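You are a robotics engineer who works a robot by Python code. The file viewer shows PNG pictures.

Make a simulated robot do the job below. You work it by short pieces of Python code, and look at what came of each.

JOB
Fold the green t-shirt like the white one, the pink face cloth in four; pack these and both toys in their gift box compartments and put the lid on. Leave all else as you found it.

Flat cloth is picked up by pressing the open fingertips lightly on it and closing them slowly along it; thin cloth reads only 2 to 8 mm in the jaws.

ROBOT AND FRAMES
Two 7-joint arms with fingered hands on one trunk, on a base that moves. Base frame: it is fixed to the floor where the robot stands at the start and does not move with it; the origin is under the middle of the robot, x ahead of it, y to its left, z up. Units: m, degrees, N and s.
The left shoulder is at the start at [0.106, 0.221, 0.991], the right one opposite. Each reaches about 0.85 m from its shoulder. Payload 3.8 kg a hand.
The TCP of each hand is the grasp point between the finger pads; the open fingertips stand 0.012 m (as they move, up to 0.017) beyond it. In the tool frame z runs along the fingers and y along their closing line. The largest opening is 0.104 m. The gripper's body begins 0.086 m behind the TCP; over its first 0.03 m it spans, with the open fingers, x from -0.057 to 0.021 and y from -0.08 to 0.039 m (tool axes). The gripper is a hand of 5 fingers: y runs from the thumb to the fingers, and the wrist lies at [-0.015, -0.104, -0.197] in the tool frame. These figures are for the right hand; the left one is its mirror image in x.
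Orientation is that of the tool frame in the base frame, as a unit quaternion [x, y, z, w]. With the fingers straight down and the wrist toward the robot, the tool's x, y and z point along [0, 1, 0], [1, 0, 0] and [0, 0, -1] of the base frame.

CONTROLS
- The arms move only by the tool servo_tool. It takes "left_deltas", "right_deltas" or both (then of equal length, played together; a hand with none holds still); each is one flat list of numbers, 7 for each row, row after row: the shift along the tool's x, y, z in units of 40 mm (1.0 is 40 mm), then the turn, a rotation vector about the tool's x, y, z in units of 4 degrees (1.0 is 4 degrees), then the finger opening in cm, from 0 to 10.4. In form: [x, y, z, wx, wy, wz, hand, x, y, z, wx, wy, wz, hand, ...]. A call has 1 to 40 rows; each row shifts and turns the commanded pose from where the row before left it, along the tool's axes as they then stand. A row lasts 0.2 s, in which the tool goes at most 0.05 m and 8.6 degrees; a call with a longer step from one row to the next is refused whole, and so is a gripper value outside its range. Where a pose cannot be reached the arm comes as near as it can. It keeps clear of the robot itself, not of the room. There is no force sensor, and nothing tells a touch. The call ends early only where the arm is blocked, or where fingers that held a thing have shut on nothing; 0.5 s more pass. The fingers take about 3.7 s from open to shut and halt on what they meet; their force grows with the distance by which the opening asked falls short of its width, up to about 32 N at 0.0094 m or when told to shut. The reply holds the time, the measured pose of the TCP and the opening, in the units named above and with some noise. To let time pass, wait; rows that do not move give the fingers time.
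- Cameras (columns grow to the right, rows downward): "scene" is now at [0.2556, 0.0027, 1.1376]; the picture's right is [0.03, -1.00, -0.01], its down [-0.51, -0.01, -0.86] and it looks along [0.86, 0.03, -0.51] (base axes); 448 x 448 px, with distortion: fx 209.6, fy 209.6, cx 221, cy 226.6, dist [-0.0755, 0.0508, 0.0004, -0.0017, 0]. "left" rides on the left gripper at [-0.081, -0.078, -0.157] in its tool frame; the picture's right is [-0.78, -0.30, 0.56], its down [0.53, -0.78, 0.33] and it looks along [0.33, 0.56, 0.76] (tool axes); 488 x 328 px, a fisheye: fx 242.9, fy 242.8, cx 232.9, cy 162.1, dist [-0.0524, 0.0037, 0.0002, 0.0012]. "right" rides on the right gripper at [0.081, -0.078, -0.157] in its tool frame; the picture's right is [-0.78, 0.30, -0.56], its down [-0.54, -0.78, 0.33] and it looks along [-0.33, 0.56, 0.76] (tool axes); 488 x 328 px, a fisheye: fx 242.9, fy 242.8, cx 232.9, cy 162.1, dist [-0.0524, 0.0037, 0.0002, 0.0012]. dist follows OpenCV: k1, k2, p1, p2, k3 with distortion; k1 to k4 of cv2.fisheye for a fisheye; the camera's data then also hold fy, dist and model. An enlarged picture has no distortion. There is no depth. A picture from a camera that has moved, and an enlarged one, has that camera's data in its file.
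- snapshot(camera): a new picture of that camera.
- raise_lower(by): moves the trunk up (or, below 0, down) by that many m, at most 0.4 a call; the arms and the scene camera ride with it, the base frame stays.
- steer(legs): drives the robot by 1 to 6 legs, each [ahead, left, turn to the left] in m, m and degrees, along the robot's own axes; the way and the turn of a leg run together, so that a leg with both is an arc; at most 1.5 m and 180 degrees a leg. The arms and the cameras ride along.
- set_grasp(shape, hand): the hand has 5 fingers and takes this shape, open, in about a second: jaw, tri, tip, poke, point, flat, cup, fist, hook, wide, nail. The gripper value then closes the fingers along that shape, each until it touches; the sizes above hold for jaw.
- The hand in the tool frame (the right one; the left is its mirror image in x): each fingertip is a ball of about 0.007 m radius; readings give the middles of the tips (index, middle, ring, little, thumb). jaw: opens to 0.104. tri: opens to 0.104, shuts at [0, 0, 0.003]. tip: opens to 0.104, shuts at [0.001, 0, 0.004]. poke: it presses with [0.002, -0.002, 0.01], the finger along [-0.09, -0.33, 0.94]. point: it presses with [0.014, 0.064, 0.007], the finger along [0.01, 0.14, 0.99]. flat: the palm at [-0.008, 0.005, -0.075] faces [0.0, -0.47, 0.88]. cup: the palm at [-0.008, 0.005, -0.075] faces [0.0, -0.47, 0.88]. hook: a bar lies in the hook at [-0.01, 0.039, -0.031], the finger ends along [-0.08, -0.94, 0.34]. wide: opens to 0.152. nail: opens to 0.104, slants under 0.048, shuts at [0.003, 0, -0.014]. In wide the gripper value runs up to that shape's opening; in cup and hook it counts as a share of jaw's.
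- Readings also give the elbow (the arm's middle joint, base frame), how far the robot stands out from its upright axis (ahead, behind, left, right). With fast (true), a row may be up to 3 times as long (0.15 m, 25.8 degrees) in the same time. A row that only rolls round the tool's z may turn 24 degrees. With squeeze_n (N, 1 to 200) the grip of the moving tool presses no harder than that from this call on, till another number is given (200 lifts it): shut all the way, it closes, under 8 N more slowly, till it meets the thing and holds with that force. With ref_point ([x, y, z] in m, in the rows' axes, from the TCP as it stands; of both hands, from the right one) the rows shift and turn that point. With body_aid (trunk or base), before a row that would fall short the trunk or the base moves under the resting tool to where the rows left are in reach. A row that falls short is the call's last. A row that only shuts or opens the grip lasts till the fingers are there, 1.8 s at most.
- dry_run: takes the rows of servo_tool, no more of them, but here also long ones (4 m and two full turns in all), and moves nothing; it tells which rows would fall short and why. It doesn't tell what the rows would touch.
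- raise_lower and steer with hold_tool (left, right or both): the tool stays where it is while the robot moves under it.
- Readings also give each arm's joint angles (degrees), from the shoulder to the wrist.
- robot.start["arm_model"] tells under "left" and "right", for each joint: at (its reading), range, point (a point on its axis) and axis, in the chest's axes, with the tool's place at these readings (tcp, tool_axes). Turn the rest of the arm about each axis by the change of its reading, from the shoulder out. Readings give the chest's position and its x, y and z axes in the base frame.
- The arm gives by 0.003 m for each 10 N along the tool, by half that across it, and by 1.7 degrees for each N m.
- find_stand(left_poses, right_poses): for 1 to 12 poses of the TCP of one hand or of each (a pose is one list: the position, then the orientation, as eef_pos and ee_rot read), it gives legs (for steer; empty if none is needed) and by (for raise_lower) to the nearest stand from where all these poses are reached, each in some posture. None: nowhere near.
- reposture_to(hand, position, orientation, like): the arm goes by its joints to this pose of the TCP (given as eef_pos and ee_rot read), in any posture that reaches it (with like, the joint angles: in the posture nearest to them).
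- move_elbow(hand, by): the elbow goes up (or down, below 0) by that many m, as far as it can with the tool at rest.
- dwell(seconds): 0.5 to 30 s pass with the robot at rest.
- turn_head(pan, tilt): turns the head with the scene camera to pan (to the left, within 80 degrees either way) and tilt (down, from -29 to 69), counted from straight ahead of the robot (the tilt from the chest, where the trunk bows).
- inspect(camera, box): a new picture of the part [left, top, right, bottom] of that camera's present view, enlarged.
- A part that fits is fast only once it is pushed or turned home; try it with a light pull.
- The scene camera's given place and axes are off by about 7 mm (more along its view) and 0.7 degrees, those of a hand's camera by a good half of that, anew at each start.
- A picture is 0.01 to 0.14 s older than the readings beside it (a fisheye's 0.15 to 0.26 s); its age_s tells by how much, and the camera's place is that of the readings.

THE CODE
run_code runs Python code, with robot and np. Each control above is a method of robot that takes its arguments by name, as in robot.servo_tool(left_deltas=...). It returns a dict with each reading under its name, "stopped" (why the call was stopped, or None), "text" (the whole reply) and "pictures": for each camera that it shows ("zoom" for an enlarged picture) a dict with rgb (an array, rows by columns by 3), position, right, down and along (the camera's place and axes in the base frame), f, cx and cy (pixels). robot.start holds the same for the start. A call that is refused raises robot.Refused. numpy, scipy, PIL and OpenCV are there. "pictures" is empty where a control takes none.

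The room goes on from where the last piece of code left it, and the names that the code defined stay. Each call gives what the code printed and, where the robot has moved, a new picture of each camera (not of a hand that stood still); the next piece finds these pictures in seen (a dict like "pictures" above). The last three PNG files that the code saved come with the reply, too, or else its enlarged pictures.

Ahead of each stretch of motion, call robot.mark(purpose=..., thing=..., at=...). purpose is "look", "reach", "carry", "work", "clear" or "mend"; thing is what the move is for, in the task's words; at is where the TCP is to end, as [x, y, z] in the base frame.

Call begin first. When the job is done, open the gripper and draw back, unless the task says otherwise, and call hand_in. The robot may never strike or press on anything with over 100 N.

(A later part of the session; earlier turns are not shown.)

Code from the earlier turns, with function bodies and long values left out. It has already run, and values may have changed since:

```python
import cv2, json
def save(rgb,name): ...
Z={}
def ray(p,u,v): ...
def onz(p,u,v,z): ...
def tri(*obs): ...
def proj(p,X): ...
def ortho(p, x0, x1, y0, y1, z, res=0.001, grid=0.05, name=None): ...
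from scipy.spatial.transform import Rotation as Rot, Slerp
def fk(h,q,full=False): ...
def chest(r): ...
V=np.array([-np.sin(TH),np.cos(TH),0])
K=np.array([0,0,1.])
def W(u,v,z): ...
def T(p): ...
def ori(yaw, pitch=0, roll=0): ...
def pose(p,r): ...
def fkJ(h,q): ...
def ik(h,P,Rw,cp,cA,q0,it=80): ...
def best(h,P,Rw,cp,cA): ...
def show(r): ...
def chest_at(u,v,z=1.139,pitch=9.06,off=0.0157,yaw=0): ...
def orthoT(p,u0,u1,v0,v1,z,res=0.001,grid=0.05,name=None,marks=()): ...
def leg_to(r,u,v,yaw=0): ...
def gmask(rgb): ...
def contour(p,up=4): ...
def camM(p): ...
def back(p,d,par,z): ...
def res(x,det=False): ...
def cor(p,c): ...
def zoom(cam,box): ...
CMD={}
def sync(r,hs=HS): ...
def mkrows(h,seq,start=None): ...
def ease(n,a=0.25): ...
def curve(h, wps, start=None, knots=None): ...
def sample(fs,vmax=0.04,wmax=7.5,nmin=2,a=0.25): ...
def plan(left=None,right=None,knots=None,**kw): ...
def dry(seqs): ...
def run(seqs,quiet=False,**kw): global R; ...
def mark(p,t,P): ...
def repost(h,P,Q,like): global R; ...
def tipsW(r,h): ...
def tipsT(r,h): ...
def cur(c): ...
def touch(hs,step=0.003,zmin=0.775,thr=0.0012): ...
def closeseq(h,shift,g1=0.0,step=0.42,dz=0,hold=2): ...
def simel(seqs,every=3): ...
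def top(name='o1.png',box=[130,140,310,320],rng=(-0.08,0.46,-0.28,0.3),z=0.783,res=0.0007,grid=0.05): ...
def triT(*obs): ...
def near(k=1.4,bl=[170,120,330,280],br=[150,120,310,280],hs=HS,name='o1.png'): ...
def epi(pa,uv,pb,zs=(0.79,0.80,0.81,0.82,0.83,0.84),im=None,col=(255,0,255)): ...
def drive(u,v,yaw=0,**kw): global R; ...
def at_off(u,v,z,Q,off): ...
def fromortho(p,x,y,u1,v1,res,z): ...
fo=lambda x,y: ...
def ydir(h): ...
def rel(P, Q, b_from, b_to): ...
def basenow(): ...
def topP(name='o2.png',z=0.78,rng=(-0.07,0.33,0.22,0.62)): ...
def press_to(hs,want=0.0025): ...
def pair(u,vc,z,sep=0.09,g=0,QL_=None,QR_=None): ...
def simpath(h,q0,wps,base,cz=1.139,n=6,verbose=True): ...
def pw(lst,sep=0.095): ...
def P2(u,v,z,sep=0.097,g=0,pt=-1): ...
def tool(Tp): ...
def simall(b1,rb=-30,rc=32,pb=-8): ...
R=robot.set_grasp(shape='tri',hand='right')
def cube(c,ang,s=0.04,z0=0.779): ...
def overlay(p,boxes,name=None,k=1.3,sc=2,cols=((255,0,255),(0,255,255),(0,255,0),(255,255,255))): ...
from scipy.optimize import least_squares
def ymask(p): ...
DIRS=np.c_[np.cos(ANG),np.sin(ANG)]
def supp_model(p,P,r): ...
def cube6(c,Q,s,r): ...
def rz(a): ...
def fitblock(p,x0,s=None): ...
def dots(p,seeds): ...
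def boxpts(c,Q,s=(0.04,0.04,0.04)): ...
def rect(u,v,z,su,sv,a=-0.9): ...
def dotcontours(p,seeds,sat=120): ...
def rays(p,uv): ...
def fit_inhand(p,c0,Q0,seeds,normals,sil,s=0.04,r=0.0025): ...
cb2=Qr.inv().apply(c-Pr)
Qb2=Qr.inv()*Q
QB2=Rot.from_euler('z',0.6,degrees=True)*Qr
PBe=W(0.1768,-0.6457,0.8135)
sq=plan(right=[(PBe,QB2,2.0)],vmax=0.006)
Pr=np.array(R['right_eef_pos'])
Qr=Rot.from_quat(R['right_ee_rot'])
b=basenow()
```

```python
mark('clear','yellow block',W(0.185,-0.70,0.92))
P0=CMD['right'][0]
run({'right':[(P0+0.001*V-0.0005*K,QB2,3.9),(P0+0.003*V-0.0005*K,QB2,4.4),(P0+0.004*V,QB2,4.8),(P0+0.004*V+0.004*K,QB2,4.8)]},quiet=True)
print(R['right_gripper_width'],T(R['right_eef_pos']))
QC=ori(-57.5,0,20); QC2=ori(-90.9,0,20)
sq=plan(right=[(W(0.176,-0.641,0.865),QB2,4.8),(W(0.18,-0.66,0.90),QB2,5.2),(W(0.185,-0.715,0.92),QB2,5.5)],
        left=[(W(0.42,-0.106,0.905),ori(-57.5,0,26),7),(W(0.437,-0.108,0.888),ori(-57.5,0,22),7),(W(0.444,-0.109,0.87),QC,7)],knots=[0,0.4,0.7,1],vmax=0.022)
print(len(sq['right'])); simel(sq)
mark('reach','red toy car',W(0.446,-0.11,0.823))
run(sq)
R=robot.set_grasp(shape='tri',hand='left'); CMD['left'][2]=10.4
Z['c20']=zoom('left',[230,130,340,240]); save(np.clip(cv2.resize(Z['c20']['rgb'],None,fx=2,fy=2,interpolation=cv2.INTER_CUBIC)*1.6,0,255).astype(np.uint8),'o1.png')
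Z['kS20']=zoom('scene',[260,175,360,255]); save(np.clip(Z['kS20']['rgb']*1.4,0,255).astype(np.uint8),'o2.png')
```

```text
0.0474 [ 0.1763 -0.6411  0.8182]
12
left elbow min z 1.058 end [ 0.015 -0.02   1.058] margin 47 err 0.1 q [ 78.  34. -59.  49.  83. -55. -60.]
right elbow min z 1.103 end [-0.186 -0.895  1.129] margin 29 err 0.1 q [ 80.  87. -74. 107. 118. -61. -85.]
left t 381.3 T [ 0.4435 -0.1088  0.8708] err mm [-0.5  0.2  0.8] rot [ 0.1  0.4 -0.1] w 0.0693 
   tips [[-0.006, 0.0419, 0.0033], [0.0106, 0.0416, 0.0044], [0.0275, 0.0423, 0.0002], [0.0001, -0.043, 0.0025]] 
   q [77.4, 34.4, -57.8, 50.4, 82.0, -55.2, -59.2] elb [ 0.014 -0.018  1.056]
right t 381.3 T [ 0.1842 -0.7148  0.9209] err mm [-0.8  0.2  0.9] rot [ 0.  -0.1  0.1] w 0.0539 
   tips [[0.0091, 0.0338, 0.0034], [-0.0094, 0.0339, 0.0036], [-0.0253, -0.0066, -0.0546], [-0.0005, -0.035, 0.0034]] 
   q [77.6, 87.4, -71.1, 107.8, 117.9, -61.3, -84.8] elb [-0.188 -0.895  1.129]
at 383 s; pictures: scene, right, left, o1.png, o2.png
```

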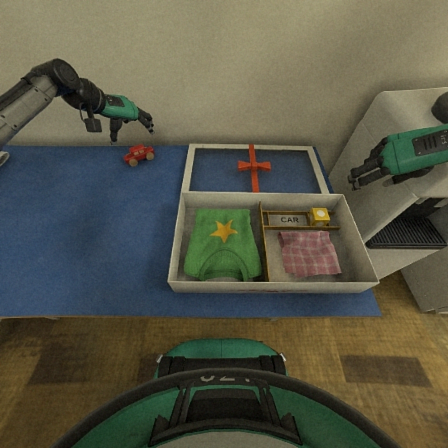

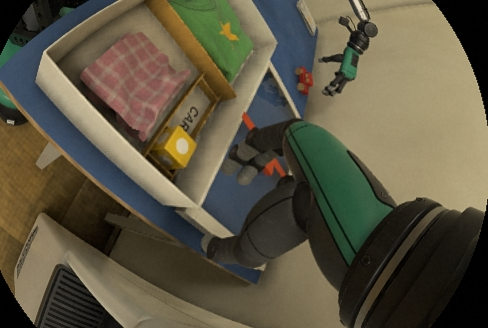

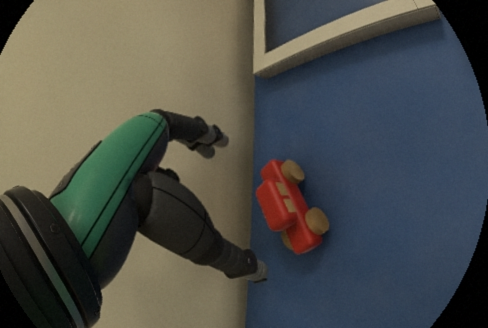

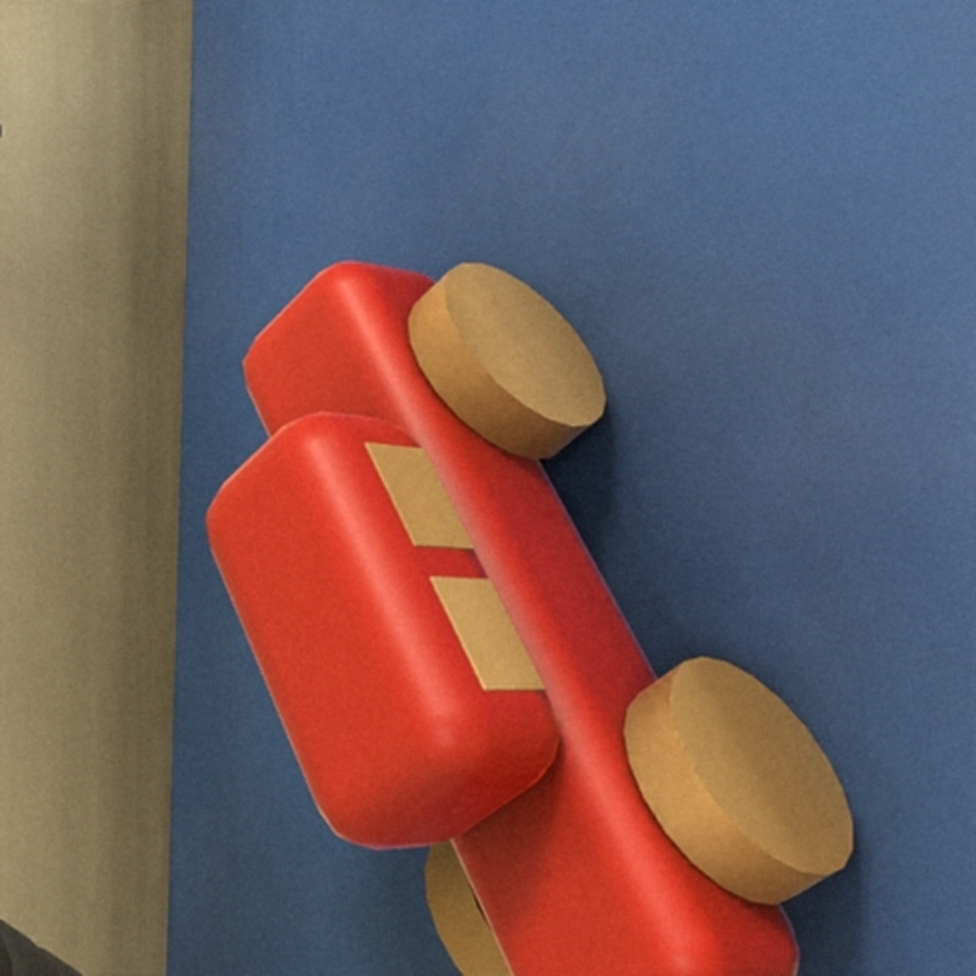

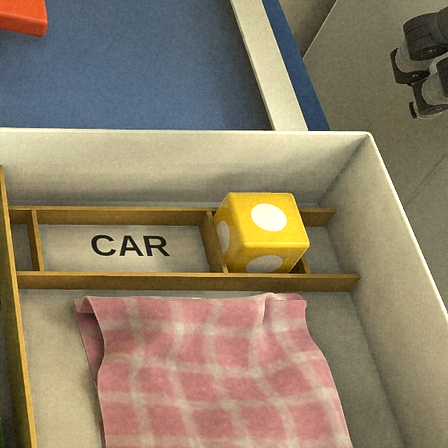

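```python
c11,c19,c20=Z['c11'],Z['c19'],Z['c20']
def h2(x,y): return ((x+0.5)/2-0.5,(y+0.5)/2-0.5)
FP={}
for k,a,b,c in (('w2 tr',(365,443),(287,298),(156,154)),('w2 tf',(416,545),(334,389),(175,186)),('w1 tr',(430,576),(348,416),(178,195)),('w1 tf',(483,689),(397,513),(198,228)),('rear',(532,346),(449,184),(256,123)),('front',(762,766),(673,560),(336,252))):
    FP[k]=triT((c20,*h2(*a)),(c19,*h2(*b)),(c11,*c)); print(k,FP[k],triT((c20,*h2(*a)),(c19,*h2(*b)))[0])
Z['c21']=zoom('left',[235,145,350,260])
def rmask(p):
    hsv=cv2.cvtColor(cv2.GaussianBlur(p['rgb'],(3,3),0),cv2.COLOR_RGB2HSV); m=(((hsv[...,0]<11)|(hsv[...,0]>168))&(hsv[...,1]>110)&(hsv[...,2]>25)).astype(np.uint8)
    m=cv2.morphologyEx(m,cv2.MORPH_OPEN,np.ones((3,3),np.uint8))
    n,l,st,_=cv2.connectedComponentsWithStats(m); k=1+np.argmax(st[1:,4]); return (l==k)
def carparts(c,Q,d):
    L,Wb,z0,z1,Lc,Wc,z2,oc,rb,rc=d
    body=boxpts(np.array(c)+Q.apply([0,0,(z0+z1)/2]),Q,(L-2*rb,Wb-2*rb,z1-z0-2*rb))
    cab=boxpts(np.array(c)+Q.apply([oc,0,(z1+z2)/2]),Q,(Lc-2*rc,Wc-2*rc,z2-z1-2*rc))
    return body,cab
def carsupp(p,c,Q,d):
    b,k=carparts(c,Q,d); return np.maximum(supp_model(p,b,d[8]),supp_model(p,k,d[9]))
views=[c11,c19,Z['c21'],Z['cS19'],Z['carS7']]
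SS=[]
for p in views:
    yy,xx=np.nonzero(rmask(p)); SS.append((np.c_[xx,yy]@DIRS.T).max(0)+0.5)
def f(x):
    res=[]; Q=rz(x[2])
    for i,(p,S) in enumerate(zip(views,SS)):
        c=W(x[0],x[1],0.779)
        if i>0: 
            if i!=2: c=c+x[13+3*[0,0,0,1,2][i]:16+3*[0,0,0,1,2][i]]*(1 if i>2 else 0)
        else: c=c+x[13:16]
        dist=np.linalg.norm(c-np.array(p['position'])); res+=list((carsupp(p,c,Q,x[3:13])-S)*dist/p['f']*1000)
    res+=list(x[13:]*1000*0.5)
    return np.array(res)
x0=np.r_[0.446,-0.11,122.5,0.098,0.027,0.006,0.029,0.046,0.024,0.05,0,0.004,0.005,np.zeros(9)]
rr=least_squares(f,x0,x_scale=[1e-3]*2+[1]+[1e-3]*19,loss='soft_l1',f_scale=0.3); xc=rr.x
print(np.round(xc,4),np.std(rr.fun),np.median(np.abs(rr.fun)))
d=xc[3:13].copy(); d0=d.copy(); d0[8:]=0
overlay(Z['c21'],carparts(W(xc[0],xc[1],0.779),rz(xc[2]),d0),'o1.png',k=1.6)
```

```text
w2 tr (array([ 0.4457, -0.1276,  0.8164]), [0.0005, 0.0007, 0.0003]) [ 0.4405 -0.1272  0.8216]
w2 tf (array([ 0.4382, -0.1157,  0.816 ]), [0.0005, 0.0009, 0.0005]) [ 0.4325 -0.1156  0.8222]
w1 tr (array([ 0.4357, -0.1123,  0.8166]), [0.0005, 0.0007, 0.0003]) [ 0.431  -0.1123  0.8216]
w1 tf (array([ 0.4284, -0.1004,  0.8162]), [0.0003, 0.0009, 0.0007]) [ 0.4241 -0.1007  0.8213]
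rear (array([ 0.4453, -0.142 ,  0.7867]), [0.0011, 0.0008, 0.0004]) [ 0.437  -0.1409  0.7959]
front (array([ 0.4132, -0.0928,  0.7876]), [0.0004, 0.0005, 0.0002]) [ 0.411  -0.0931  0.7907]
[  0.4438  -0.1065 122.9102   0.0988   0.025    0.0063   0.0281   0.0412   0.0209   0.0478   0.0001   0.005    0.0021   0.0005   0.0018  -0.002
   0.0005  -0.0065   0.0041   0.0018  -0.0044   0.0024] 0.4535942693523484 0.19362788423714938
at 385 s; pictures: o1.png
```

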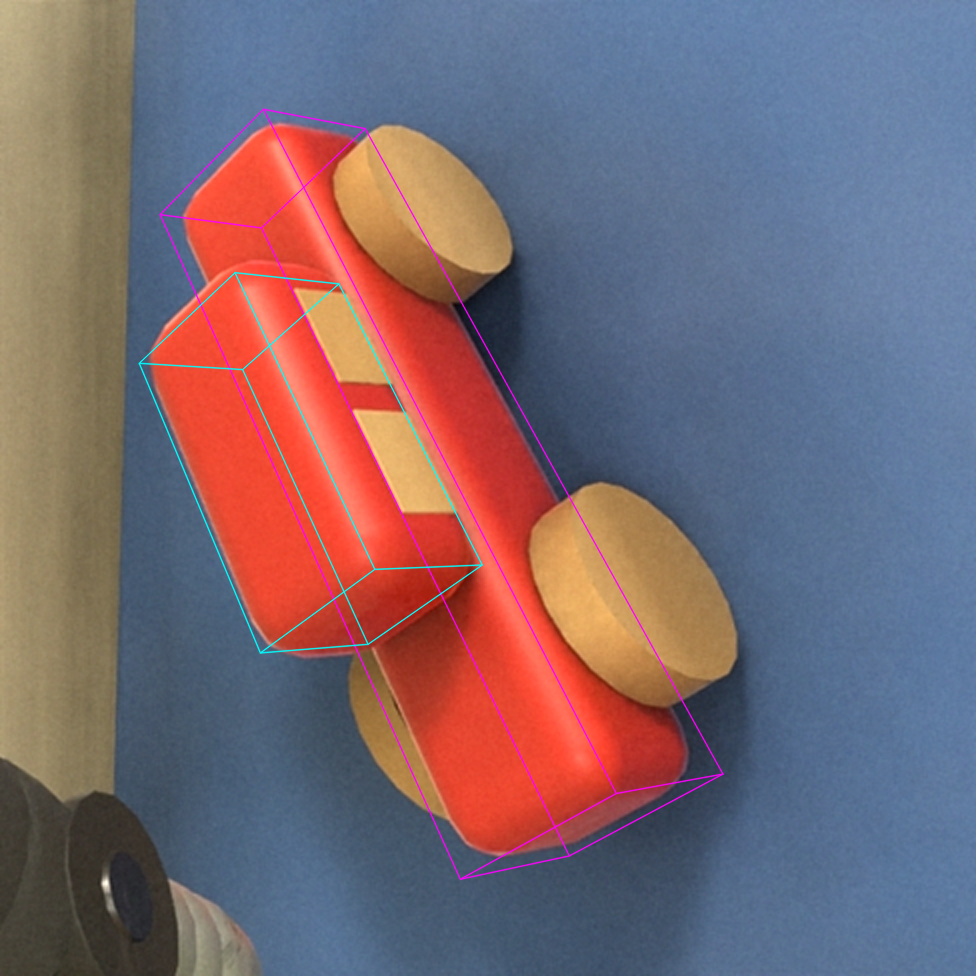

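```python
QC=ori(-57.1,0,20)
PC=W(0.4432,-0.1072,0.8222)
sq=plan(left=[(PC+0.022*K,QC,7.0),(PC,QC,6.3)],knots=[0,0.6,1],vmax=0.012,nmin=9)
run(sq)
Z['c22']=zoom('left',[195,115,335,255]); 
d0[4]=0.046; d0[5]=0.022
overlay(Z['c22'],carparts(W(xc[0],xc[1],0.779),rz(xc[2]),d0),'o1.png',k=1.6)
Z['cS22']=zoom('scene',[110,120,170,180]); save(np.clip(Z['cS22']['rgb']*1.4,0,255).astype(np.uint8),'o2.png')
print(np.round(tipsT(R,'left'),4))
```

```text
left t 389.6 T [ 0.4421 -0.1069  0.8225] err mm [-1.1  0.3  0.3] rot [ 0.   0.3 -0.2] w 0.0637 
   tips [[-0.0087, 0.0384, 0.0041], [0.01, 0.039, 0.0042], [0.0247, -0.0069, -0.0552], [-0.0008, -0.0389, 0.0031]] 
   q [73.4, 32.3, -56.9, 46.5, 82.1, -51.0, -62.9] elb [ 0.011 -0.027  1.038]
[[ 0.4574 -0.1428  0.8157]
 [ 0.4725 -0.1337  0.822 ]
 [ 0.4418 -0.0989  0.8828]
 [ 0.4484 -0.0928  0.8932]
 [ 0.4212 -0.0741  0.8193]]
at 390 s; pictures: scene, left, o1.png, o2.png
```

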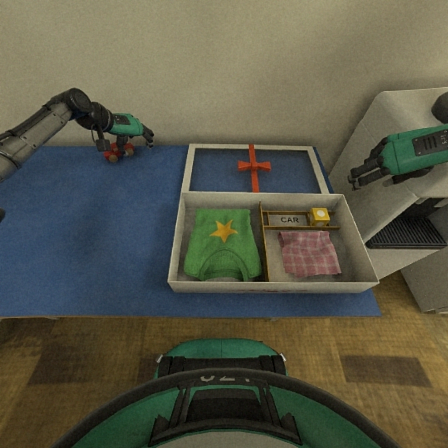

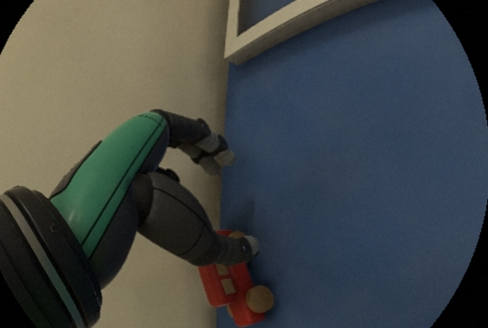

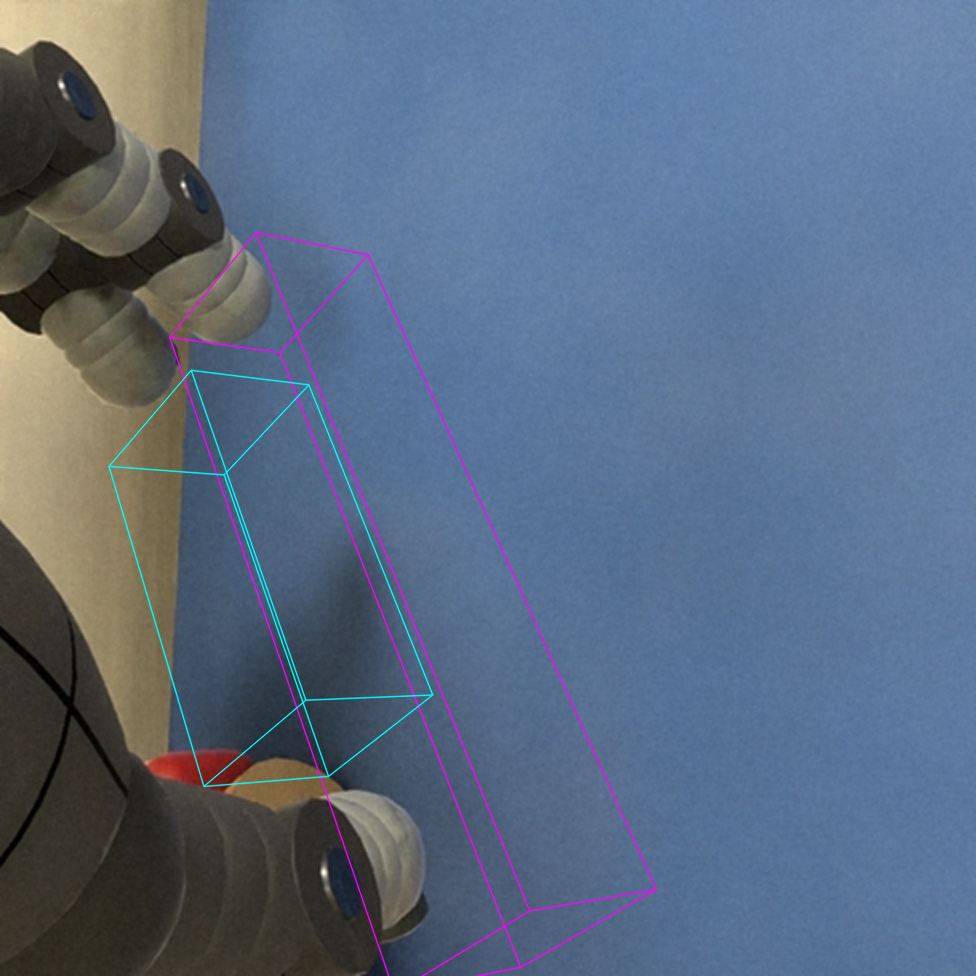

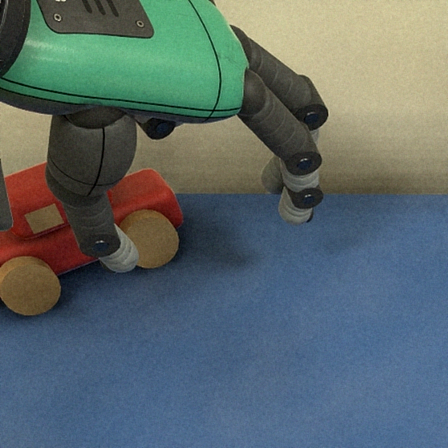

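```python
Z['c23']=zoom('left',[180,215,295,328]); Z['cS23']=zoom('scene',[95,125,150,180]); Z['cR23']=zoom('right',[275,45,345,115])
for k,n in (('c23','o1.png'),('cS23','o2.png'),('cR23','o3.png')):
    save(np.clip(cv2.resize(Z[k]['rgb'],None,fx=2,fy=2,interpolation=cv2.INTER_CUBIC)*1.6,0,255).astype(np.uint8),n)
print(R['text'][:900])
print([ (np.round(T(s[0]),4).tolist(), round(s[2],1)) for s in sq['left']])
```

```text
t: 389.6
left_eef_pos: [1.0464, -0.1925, 0.8225]
left_ee_rot: [0.923, 0.342, 0.165, -0.061]
left_gripper_width: 0.0637
left_shape: tri
left_fingertips: [[-0.0087, 0.0384, 0.0041], [0.01, 0.039, 0.0042], [0.0247, -0.0069, -0.0552], [0.0366, -0.0084, -0.0619], [-0.0008, -0.0389, 0.0031]]
left_joint angles: [73.4, 32.3, -56.9, 46.5, 82.1, -51.0, -62.9]
left_elbow: [0.6089, -0.17, 1.0379]
right_eef_pos: [0.8711, -0.8292, 0.9209]
right_ee_rot: [-0.067, 0.982, -0.014, 0.175]
right_gripper_width: 0.0539
right_shape: tri
right_fingertips: [[0.0091, 0.0338, 0.0034], [-0.0094, 0.0339, 0.0036], [-0.0253, -0.0066, -0.0546], [-0.0364, -0.0082, -0.0623], [-0.0005, -0.035, 0.0034]]
right_joint angles: [77.6, 87.4, -71.1, 107.8, 117.9, -61.3, -84.8]
right_elbow: [0.5261, -1.0569, 1.1292]
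left joints allow a turn about the tool's z of: [10.0, -140.0]
trunk travel left (down, up): [-0.214, 0.243]
robot x,
[([0.4439, -0.1088, 0.8687], 10.2), ([0.4437, -0.1083, 0.8646], 9.6), ([0.4435, -0.1078, 0.8587], 8.8), ([0.4433, -0.1074, 0.8523], 8.0), ([0.4432, -0.1072, 0.8456], 7.2), ([0.4432, -0.1072, 0.8384], 6.8), ([0.4432, -0.1072, 0.8305], 6.5), ([0.4432, -0.1072, 0.8243], 6.4), ([0.4432, -0.1072, 0.8222], 6.3)]
at 390 s; pictures: o1.png, o2.png, o3.png
```

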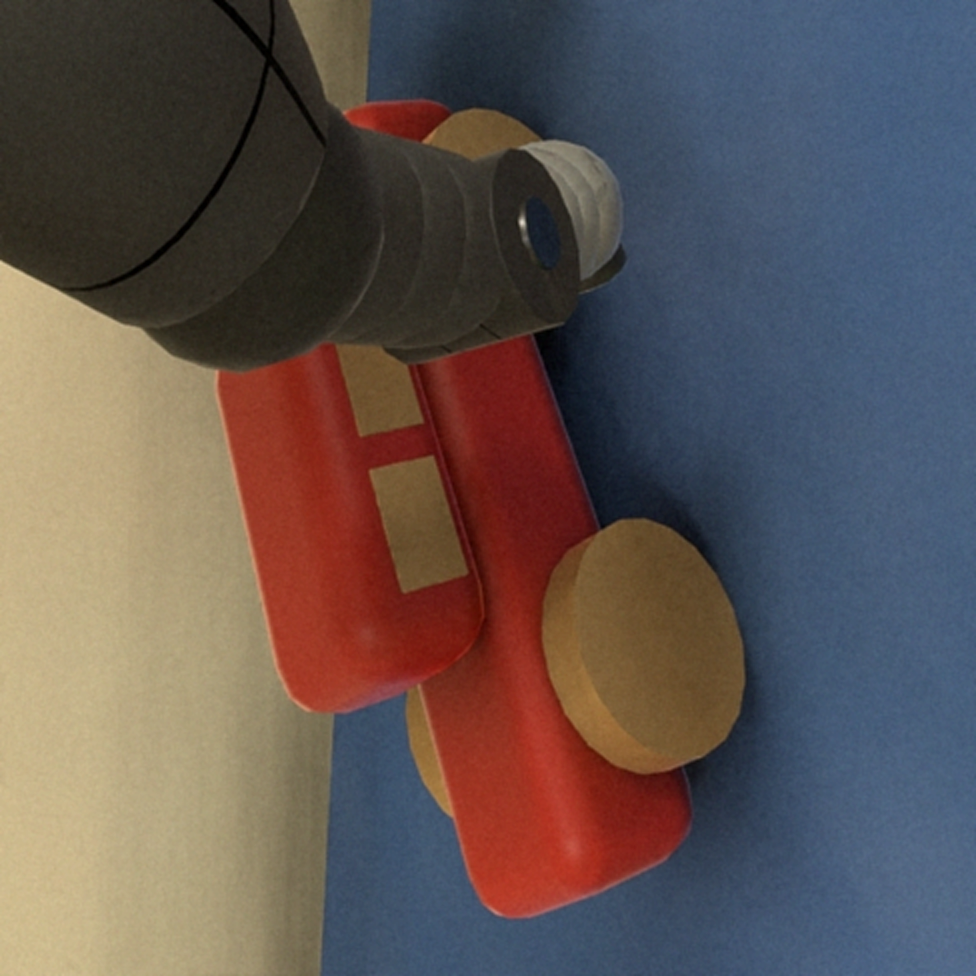

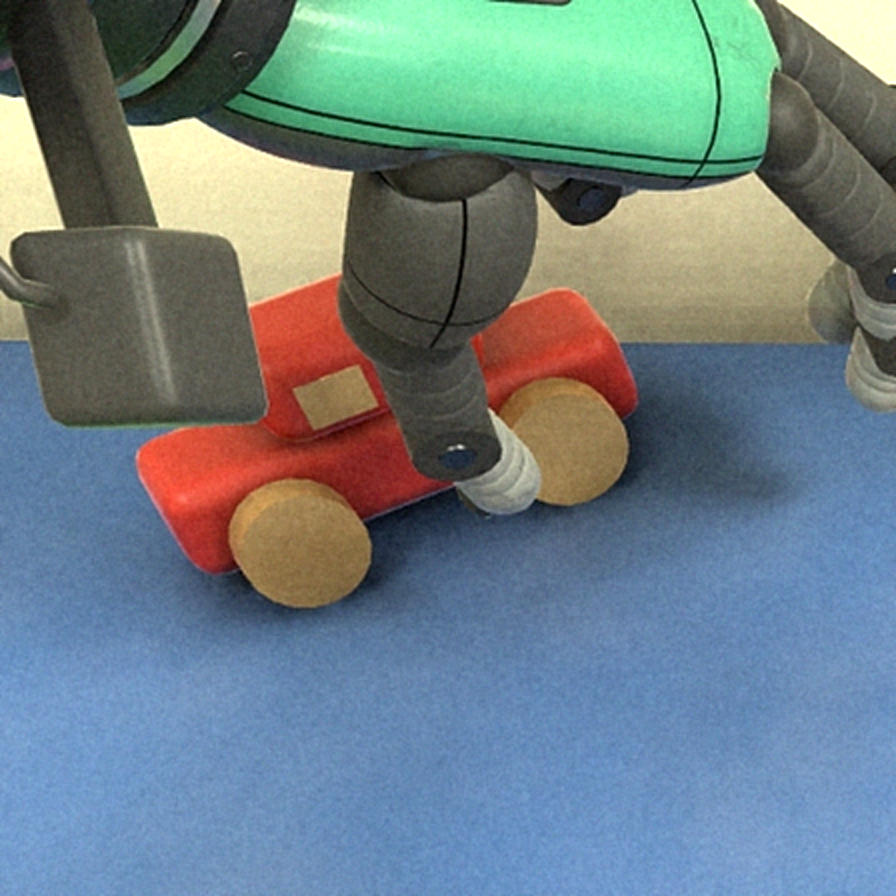

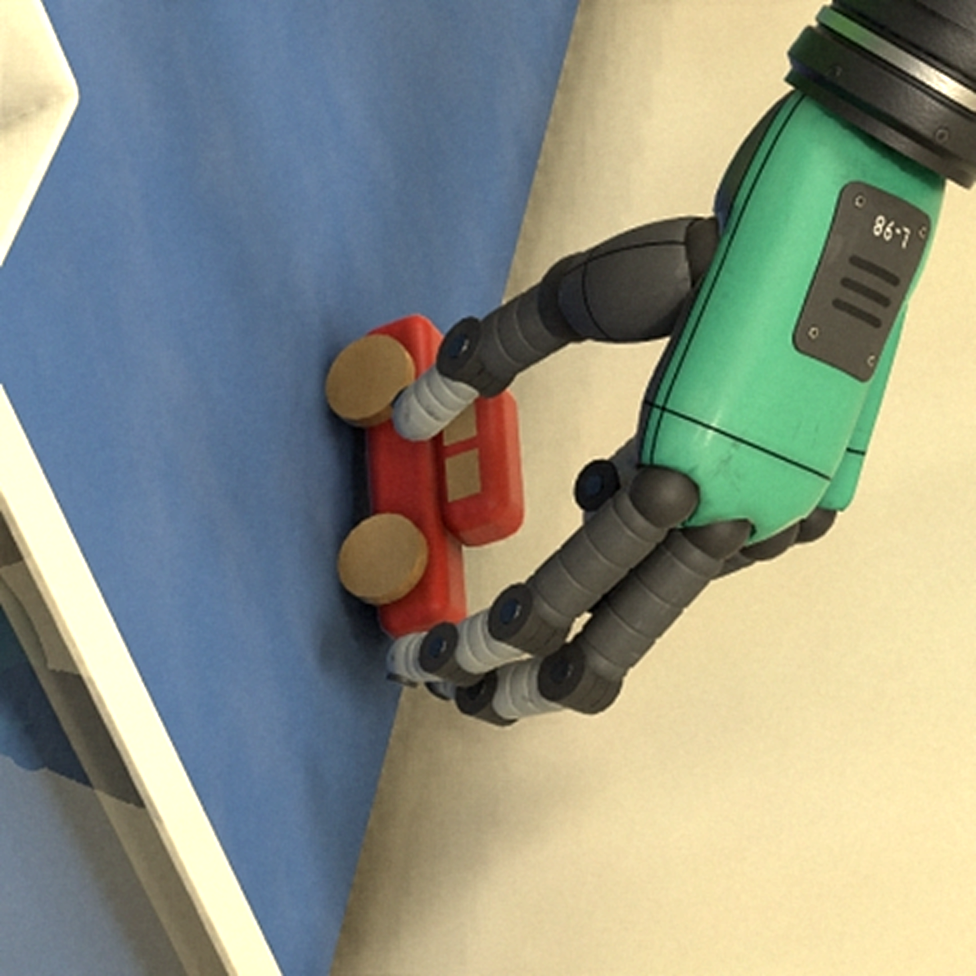

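```python
c23,cS,cR=Z['c23'],Z['cS23'],Z['cR23']
print('front wheel',triT((c23,*h2(661,645)),(cS,*h2(306,551)),(cR,*h2(366,381))))
print('rear wheel',triT((cS,*h2(567,449)),(cR,*h2(378,560))))
print('w1 tf',triT((c23,*h2(403,592)),(cS,*h2(292,388))),'w1 tr',triT((c23,*h2(370,470)),(cS,*h2(359,365)),(cR,*h2(475,436))))
print('w1 bf',triT((c23,*h2(468,573)),(cS,*h2(313,430))),'w1 br',triT((c23,*h2(433,456)),(cS,*h2(378,406)),(cR,*h2(443,445))))
# model in car frame: x forward, y left (near side is +y), z up from the table
M={'w2tr':(-0.016,0.0112,0.0432),'w2tf':(-0.002,0.0112,0.0432),'w1tr':(0.002,0.0112,0.0432),'w1tf':(0.016,0.0112,0.0432),'w2bf':(-0.002,0.0112,0.0332),'w1br':(0.002,0.0112,0.0332),'w1bf':(0.016,0.0112,0.0332),'rear':(-0.029,0.0205,0.0125),'front':(0.029,0.0205,0.0125)}
def pnp(p,obs,x0,z=None):
    def f(x):
        c=W(x[0],x[1],x[2] if z is None else z); P=c+rz(x[3]).apply([M[k] for k in obs]); return (np.array(proj(p,P))-np.array([h2(*v) for v in obs.values()])).ravel()
    r=least_squares(f,x0,x_scale=[1e-3,1e-3,1e-3,1]); return np.round(r.x,4),np.round(np.std(r.fun),2)
print('c20',pnp(Z['c20'],{'w2tr':(365,443),'w2tf':(416,545),'w1tr':(430,576),'w1tf':(483,689),'rear':(532,346),'front':(762,766)},[0.44,-0.1,0.779,123]))
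print('c19',pnp(Z['c19'],{'w2tr':(287,298),'w2tf':(334,389),'w1tr':(348,416),'w1tf':(397,513),'rear':(449,184),'front':(673,560)},[0.44,-0.1,0.779,123]))
o23={'w2tf':(360,436),'w2bf':(423,424),'w1tr':(370,470),'w1tf':(403,592),'w1br':(433,456),'w1bf':(468,573),'front':(661,645)}
print('c23',pnp(c23,o23,[0.46,-0.05,0.779,115]),pnp(c23,o23,[0.46,-0.05,0.779,115],0.779))
oS={'w1tf':(292,388),'w1tr':(359,365),'w1bf':(313,430),'w1br':(378,406),'front':(306,551),'rear':(567,449)}
print('cS',pnp(cS,oS,[0.46,-0.05,0.779,115],0.779))
print('wall',T(onz(c23,*h2(370,5),0.779)),T(onz(c23,*h2(322,970),0.779)),T(onz(cS,*h2(700,344),0.779)))
```

```text
front wheel (array([ 0.4261, -0.026 ,  0.796 ]), [0.0028, 0.0046, 0.0036])
rear wheel (array([ 0.4578, -0.0762,  0.7966]), [0.0037, 0.0037])
w1 tf (array([ 0.4863, -0.0071,  0.7924]), [0.0026, 0.0026]) w1 tr (array([ 0.4464, -0.0442,  0.8254]), [0.0024, 0.0048, 0.0034])
w1 bf (array([ 0.4579, -0.0231,  0.803 ]), [0.0029, 0.0029]) w1 br (array([ 0.4459, -0.0443,  0.816 ]), [0.0024, 0.0048, 0.0037])
c20 (array([  0.4473,  -0.1082,   0.7722, 121.3133]), np.float64(2.34))
c19 (array([  0.4489,  -0.1071,   0.7721, 121.7724]), np.float64(2.35))
c23 (array([  0.4657,  -0.0341,   0.7755, 119.2945]), np.float64(1.6)) (array([  0.4614,  -0.0362,   0.7791, 119.1402]), np.float64(2.02))
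cS (array([  0.4687,  -0.0367,   0.7794, 126.0874]), np.float64(1.73))
wall [ 0.5168 -0.0898  0.779 ] [0.518  0.0658 0.779 ] [ 0.5248 -0.0839  0.779 ]
at 390 s; pictures: none, as the robot has not moved
```

```python
b=basenow()
for pt,rl in ((12,0),(12,-15),(10,-25)):
    print(pt,rl)
    simpath('left',R['left_joint angles'],[CMD['left'][:2],(W(0.43,-0.1,0.89),ori(-45,0,15)),(W(0.455,-0.04,0.885),ori(31.5,pt,rl)),(W(0.464,-0.036,0.822),ori(31.5,pt,rl)),(W(0.35,-0.3,0.92),ori(15,pt,rl)),(W(0.18,-0.564,0.9),ori(-0.9,pt,rl)),(W(0.18,-0.564,0.826),ori(-0.9,pt,rl))],b)
```

```text
12 0
   left [ 0.443 -0.107  0.822] q [ 74  33 -57  47  82 -51 -62] rest [np.float64(0.034), np.float64(45.368), array([ 0.01, -0.02,  1.04])]
   left [ 0.43 -0.1   0.89] q [ 78  39 -59  59  75 -58 -38] rest [np.float64(0.002), np.float64(56.741), array([0.01, 0.  , 1.06])]
   left [ 0.455 -0.04   0.885] q [ 75  36 -60  63  25 -66  60] rest [np.float64(0.09), np.float64(49.081), array([ 0.01, -0.01,  1.04])]
   left [ 0.464 -0.036  0.822] q [ 72  31 -62  53  22 -57  62] rest [np.float64(0.003), np.float64(50.99), array([ 0.01, -0.03,  1.03])]
   left [ 0.35 -0.3   0.92] q [ 73  26 -65  94  20 -88  70] rest [np.float64(0.019), np.float64(26.599), array([ 0.03, -0.06,  1.02])]
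   left [ 0.18  -0.564  0.9  ] q [  71   -7  -79   92   12 -101   81] rest [np.float64(0.021), np.float64(14.17), array([ 0.03, -0.22,  1.01])]
   left [ 0.18  -0.564  0.826] q [ 66  -6 -85  88   8 -94  85] rest [np.float64(0.001), np.float64(16.974), array([ 0.02, -0.22,  0.98])]
12 -15
   left [ 0.443 -0.107  0.822] q [ 74  33 -57  47  82 -51 -62] rest [np.float64(0.034), np.float64(45.368), array([ 0.01, -0.02,  1.04])]
   left [ 0.43 -0.1   0.89] q [ 78  39 -59  59  75 -58 -38] rest [np.float64(0.002), np.float64(56.741), array([0.01, 0.  , 1.06])]
   left [ 0.455 -0.04   0.885] q [ 68  43 -54  69  31 -54  63] rest [np.float64(0.196), np.float64(60.665), array([-0.02,  0.02,  1.03])]
   left [ 0.464 -0.036  0.822] q [ 66  38 -55  60  28 -46  64] rest [np.float64(0.002), np.float64(57.896), array([-0.01,  0.  ,  1.01])]
   left [ 0.35 -0.3   0.92] q [ 66  33 -59 101  23 -76  75] rest [np.float64(0.019), np.float64(39.476), array([-0.  , -0.02,  1.01])]
   left [ 0.18  -0.564  0.9  ] q [ 65   2 -76 102  10 -90  86] rest [np.float64(0.018), np.float64(24.744), array([ 0.02, -0.18,  0.98])]
   left [ 0.18  -0.564  0.826] q [ 60   3 -81  97   4 -82  90] rest [np.float64(0.001), np.float64(26.383), array([ 0.  , -0.17,  0.95])]
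10 -25
   left [ 0.443 -0.107  0.822] q [ 74  33 -57  47  82 -51 -62] rest [np.float64(0.034), np.float64(45.368), array([ 0.01, -0.02,  1.04])]
   left [ 0.43 -0.1   0.89] q [ 78  39 -59  59  75 -58 -38] rest [np.float64(0.002), np.float64(56.741), array([0.01, 0.  , 1.06])]
   left [ 0.455 -0.04   0.885] q [ 65  45 -51  70  40 -46  62] rest [np.float64(0.001), np.float64(67.579), array([-0.03,  0.03,  1.03])]
   left [ 0.464 -0.036  0.822] q [ 63  41 -52  60  38 -38  61] rest [np.float64(0.002), np.float64(57.797), array([-0.03,  0.01,  1.01])]
   left [ 0.35 -0.3   0.92] q [ 62  37 -55 102  28 -66  77] rest [np.float64(0.021), np.float64(41.741), array([-0.02, -0.  ,  1.  ])]
   left [ 0.18  -0.564  0.9  ] q [ 61   7 -73 106  10 -81  89] rest [np.float64(0.017), np.float64(29.993), array([ 0.01, -0.15,  0.96])]
   left [ 0.18  -0.564  0.826] q [ 56   9 -78 101   4 -72  92] rest [np.float64(0.001), np.float64(31.653), array([-0.01, -0.14,  0.94])]
at 390 s; pictures: none, as the robot has not moved
```

```python
QC=ori(31.5,9,-10); QC2=ori(-0.9,9,-10)
sq=plan(left=[(W(0.438,-0.107,0.862),ori(-55,0,19),6.0),(W(0.438,-0.078,0.882),ori(-15,4,6),5.0),(W(0.458,-0.039,0.868),QC,4.3)],knots=[0,0.22,0.58,1],vmax=0.025)
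print(len(sq['left'])); dry(sq); simel(sq)
mark('mend','red toy car',W(0.464,-0.036,0.821))
run(sq)
Z['c24']=zoom('left',[215,135,345,265]); 
overlay(Z['c24'],carparts(W(0.464,-0.036,0.779),rz(121.5),d0),'o1.png',k=1.6)
```

```text
20
dry 20 every row is in reach
left fingertips at the last pose, as now bent (base frame): [[1.089, -0.106, 0.872], [1.078, -0.092, 0.869], [1.02, -0.106, 0.917], [1.011, -0.097, 0.921], [1.023, -0.147, 0.859]]
left elbow min z 1.039 end [-0.004 -0.     1.041] margin 44 err 0.2 q [ 73.  38. -59.  61.  34. -56.  60.]
left t 393.8 T [ 0.4569 -0.039   0.8681] err mm [-1.1  0.   0.1] rot [0.1 0.2 0.1] w 0.0435 
   tips [[-0.0067, 0.0283, 0.0037], [0.0092, 0.0289, 0.0034], [0.0254, -0.007, -0.0558], [-0.0005, -0.0303, 0.0032]] 
   q [73.1, 38.9, -59.4, 61.4, 34.0, -56.1, 60.1] elb [-0.004  0.001  1.043]
at 394 s; pictures: scene, left, o1.png
```

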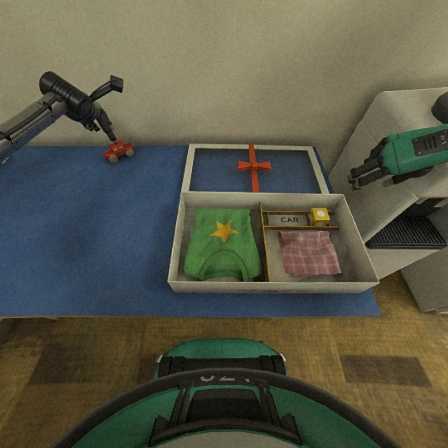

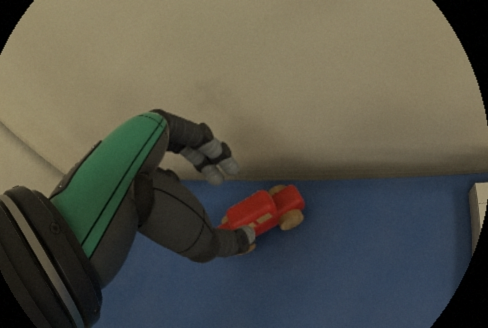

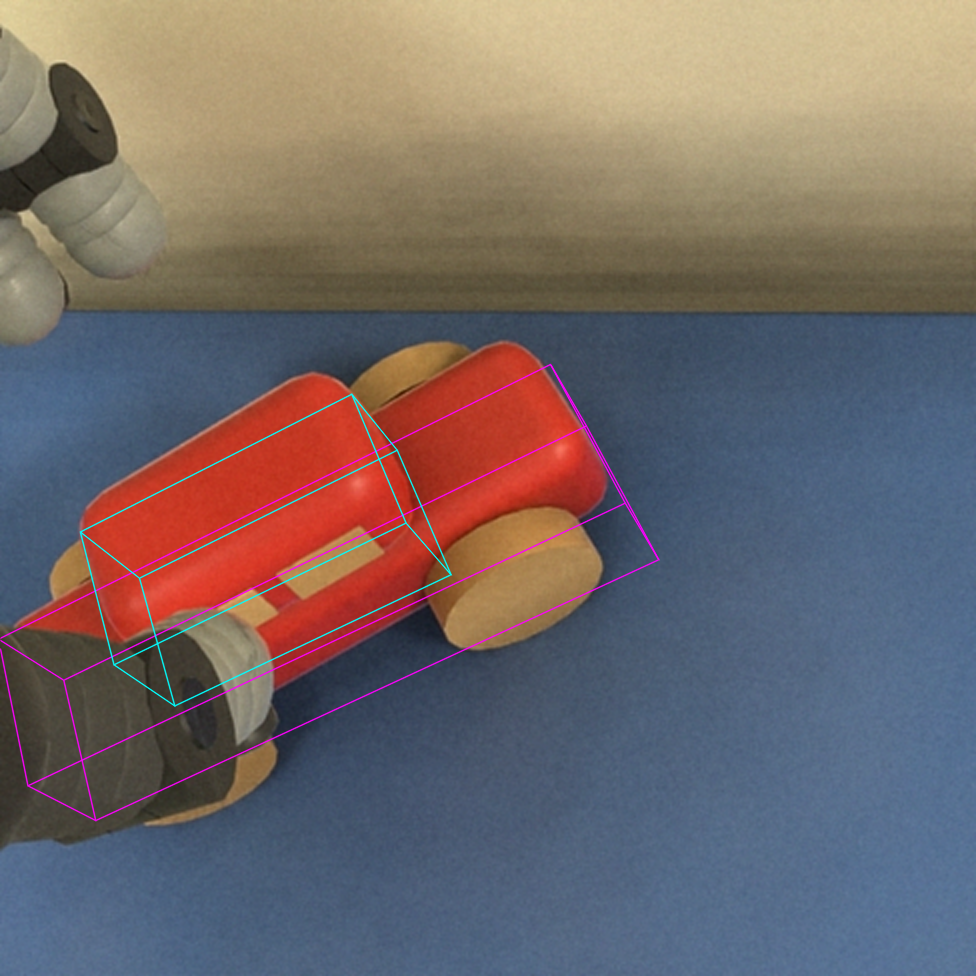

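```python
c24=Z['c24']; Z['cS24']=zoom('scene',[98,130,142,174]); save(np.clip(cv2.resize(Z['cS24']['rgb'],None,fx=2,fy=2,interpolation=cv2.INTER_CUBIC)*1.4,0,255).astype(np.uint8),'o2.png')
print('w2tf',triT((c23,*h2(360,436)),(c24,*h2(278,575))),'w1tr',triT((c23,*h2(370,470)),(c24,*h2(254,589))))
o24={'w2tr':(360,526),'w2tf':(278,575),'w1tr':(254,589),'rear':(527,596)}
print(pnp(c24,o24,[0.46,-0.05,0.779,120]),pnp(c24,o24,[0.46,-0.05,0.779,120],0.779))
for z in (0.822,0.826): print(z,[np.round(T(onz(c24,*h2(*q),z)),4).tolist() for q in ((360,526),(278,575),(254,589))],[np.round(T(onz(c23,*h2(*q),z)),4).tolist() for q in ((360,436),(370,470),(403,592))])
A=T(onz(c24,*h2(110,488),0.826));B=T(onz(c24,*h2(290,380),0.826)); d_=A-B; print('roof edge heading',np.degrees(np.arctan2(d_[1],d_[0])))
A=T(onz(c24,*h2(280,686),0.787));B=T(onz(c24,*h2(420,601),0.787)); d_=A-B; print('sill heading',np.degrees(np.arctan2(d_[1],d_[0])))
print('table back',T(onz(c24,*h2(700,313),0.779)))
```

```text
w2tf (array([ 0.461 , -0.0395,  0.8165]), [0.0003, 0.0003]) w1tr (array([ 0.4586, -0.0361,  0.8164]), [0.0003, 0.0003])
(array([  0.4684,  -0.0304,   0.773 , 129.7127]), np.float64(0.92)) (array([  0.4663,  -0.033 ,   0.8061, 130.2225]), np.float64(1.43))
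0.822 [[0.4674, -0.0528, 0.822], [0.4592, -0.0419, 0.822], [0.4569, -0.0387, 0.822]] [[0.453, -0.043, 0.822], [0.4506, -0.0398, 0.822], [0.4429, -0.0288, 0.822]]
0.826 [[0.4659, -0.0546, 0.826], [0.4579, -0.0439, 0.826], [0.4556, -0.0408, 0.826]] [[0.4474, -0.0454, 0.826], [0.445, -0.0423, 0.826], [0.4375, -0.0316, 0.826]]
roof edge heading 125.9603426910493
sill heading 127.730586884153
table back [ 0.5243 -0.0863  0.779 ]
at 394 s; pictures: o2.png
```

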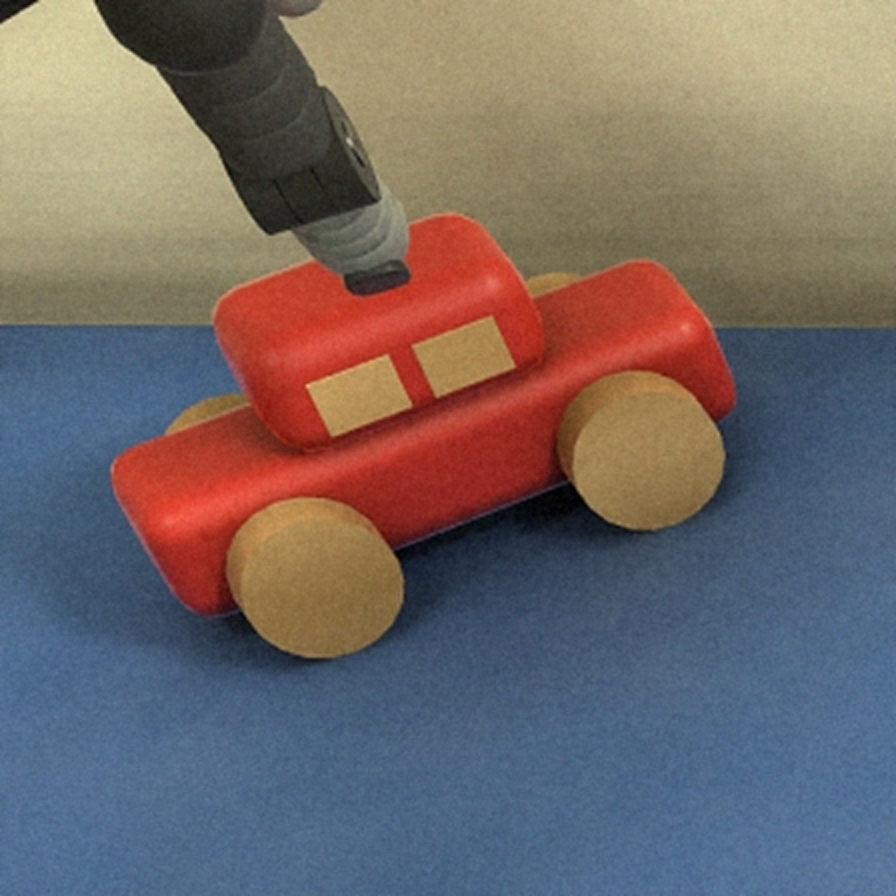

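```python
tt=triT((cS,*h2(510,483)),(cR,*h2(415,418))); it=triT((cS,*h2(877,380)),(cR,*h2(405,658))); w=triT((cS,*h2(359,365)),(cR,*h2(475,436))); fw=triT((cS,*h2(306,551)),(cR,*h2(366,381))); rw=triT((cS,*h2(567,449)),(cR,*h2(378,560)))
print(tt,it,w,fw,rw)
off1=np.array([0.4212,-0.0741,0.8193])-tt[0]; off2=np.array([0.4574,-0.1428,0.8157])-it[0]; print(off1,off2)
Z['cR24']=zoom('right',[278,35,348,105]); 
im=overlay(Z['cR24'],[],k=1.6)
ims=overlay(Z['cS24'],[],k=1.4)
c24b=zoom('left',[185,130,285,250]); iml=overlay(c24b,[],k=1.6)
for img,p in ((im,Z['cR24']),(ims,Z['cS24']),(iml,c24b)):
    for t in tipsT(R,'left'):
        X=W(*t); uv=(np.array(proj(p,X)).ravel()+0.5)*2-0.5; dist=(X-np.array(p['position']))@np.array(p['along'])
        if np.isfinite(uv).all(): cv2.circle(img,tuple(uv.round().astype(int)),int(2*0.007*p['f']/dist),(255,0,255),1,cv2.LINE_AA)
save(im,'o1.png'); save(ims,'o2.png'); save(iml,'o3.png')
```

```text
(array([ 0.4119, -0.086 ,  0.8245]), [0.0027, 0.0027]) (array([ 0.4478, -0.1508,  0.8203]), [0.0041, 0.0041]) (array([ 0.4439, -0.0486,  0.8272]), [0.0037, 0.0037]) (array([ 0.4235, -0.0308,  0.7978]), [0.0036, 0.0036]) (array([ 0.4578, -0.0762,  0.7966]), [0.0037, 0.0037])
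[ 0.0093  0.0119 -0.0052] [ 0.0096  0.008  -0.0046]
at 394 s; pictures: o1.png, o2.png, o3.png
```

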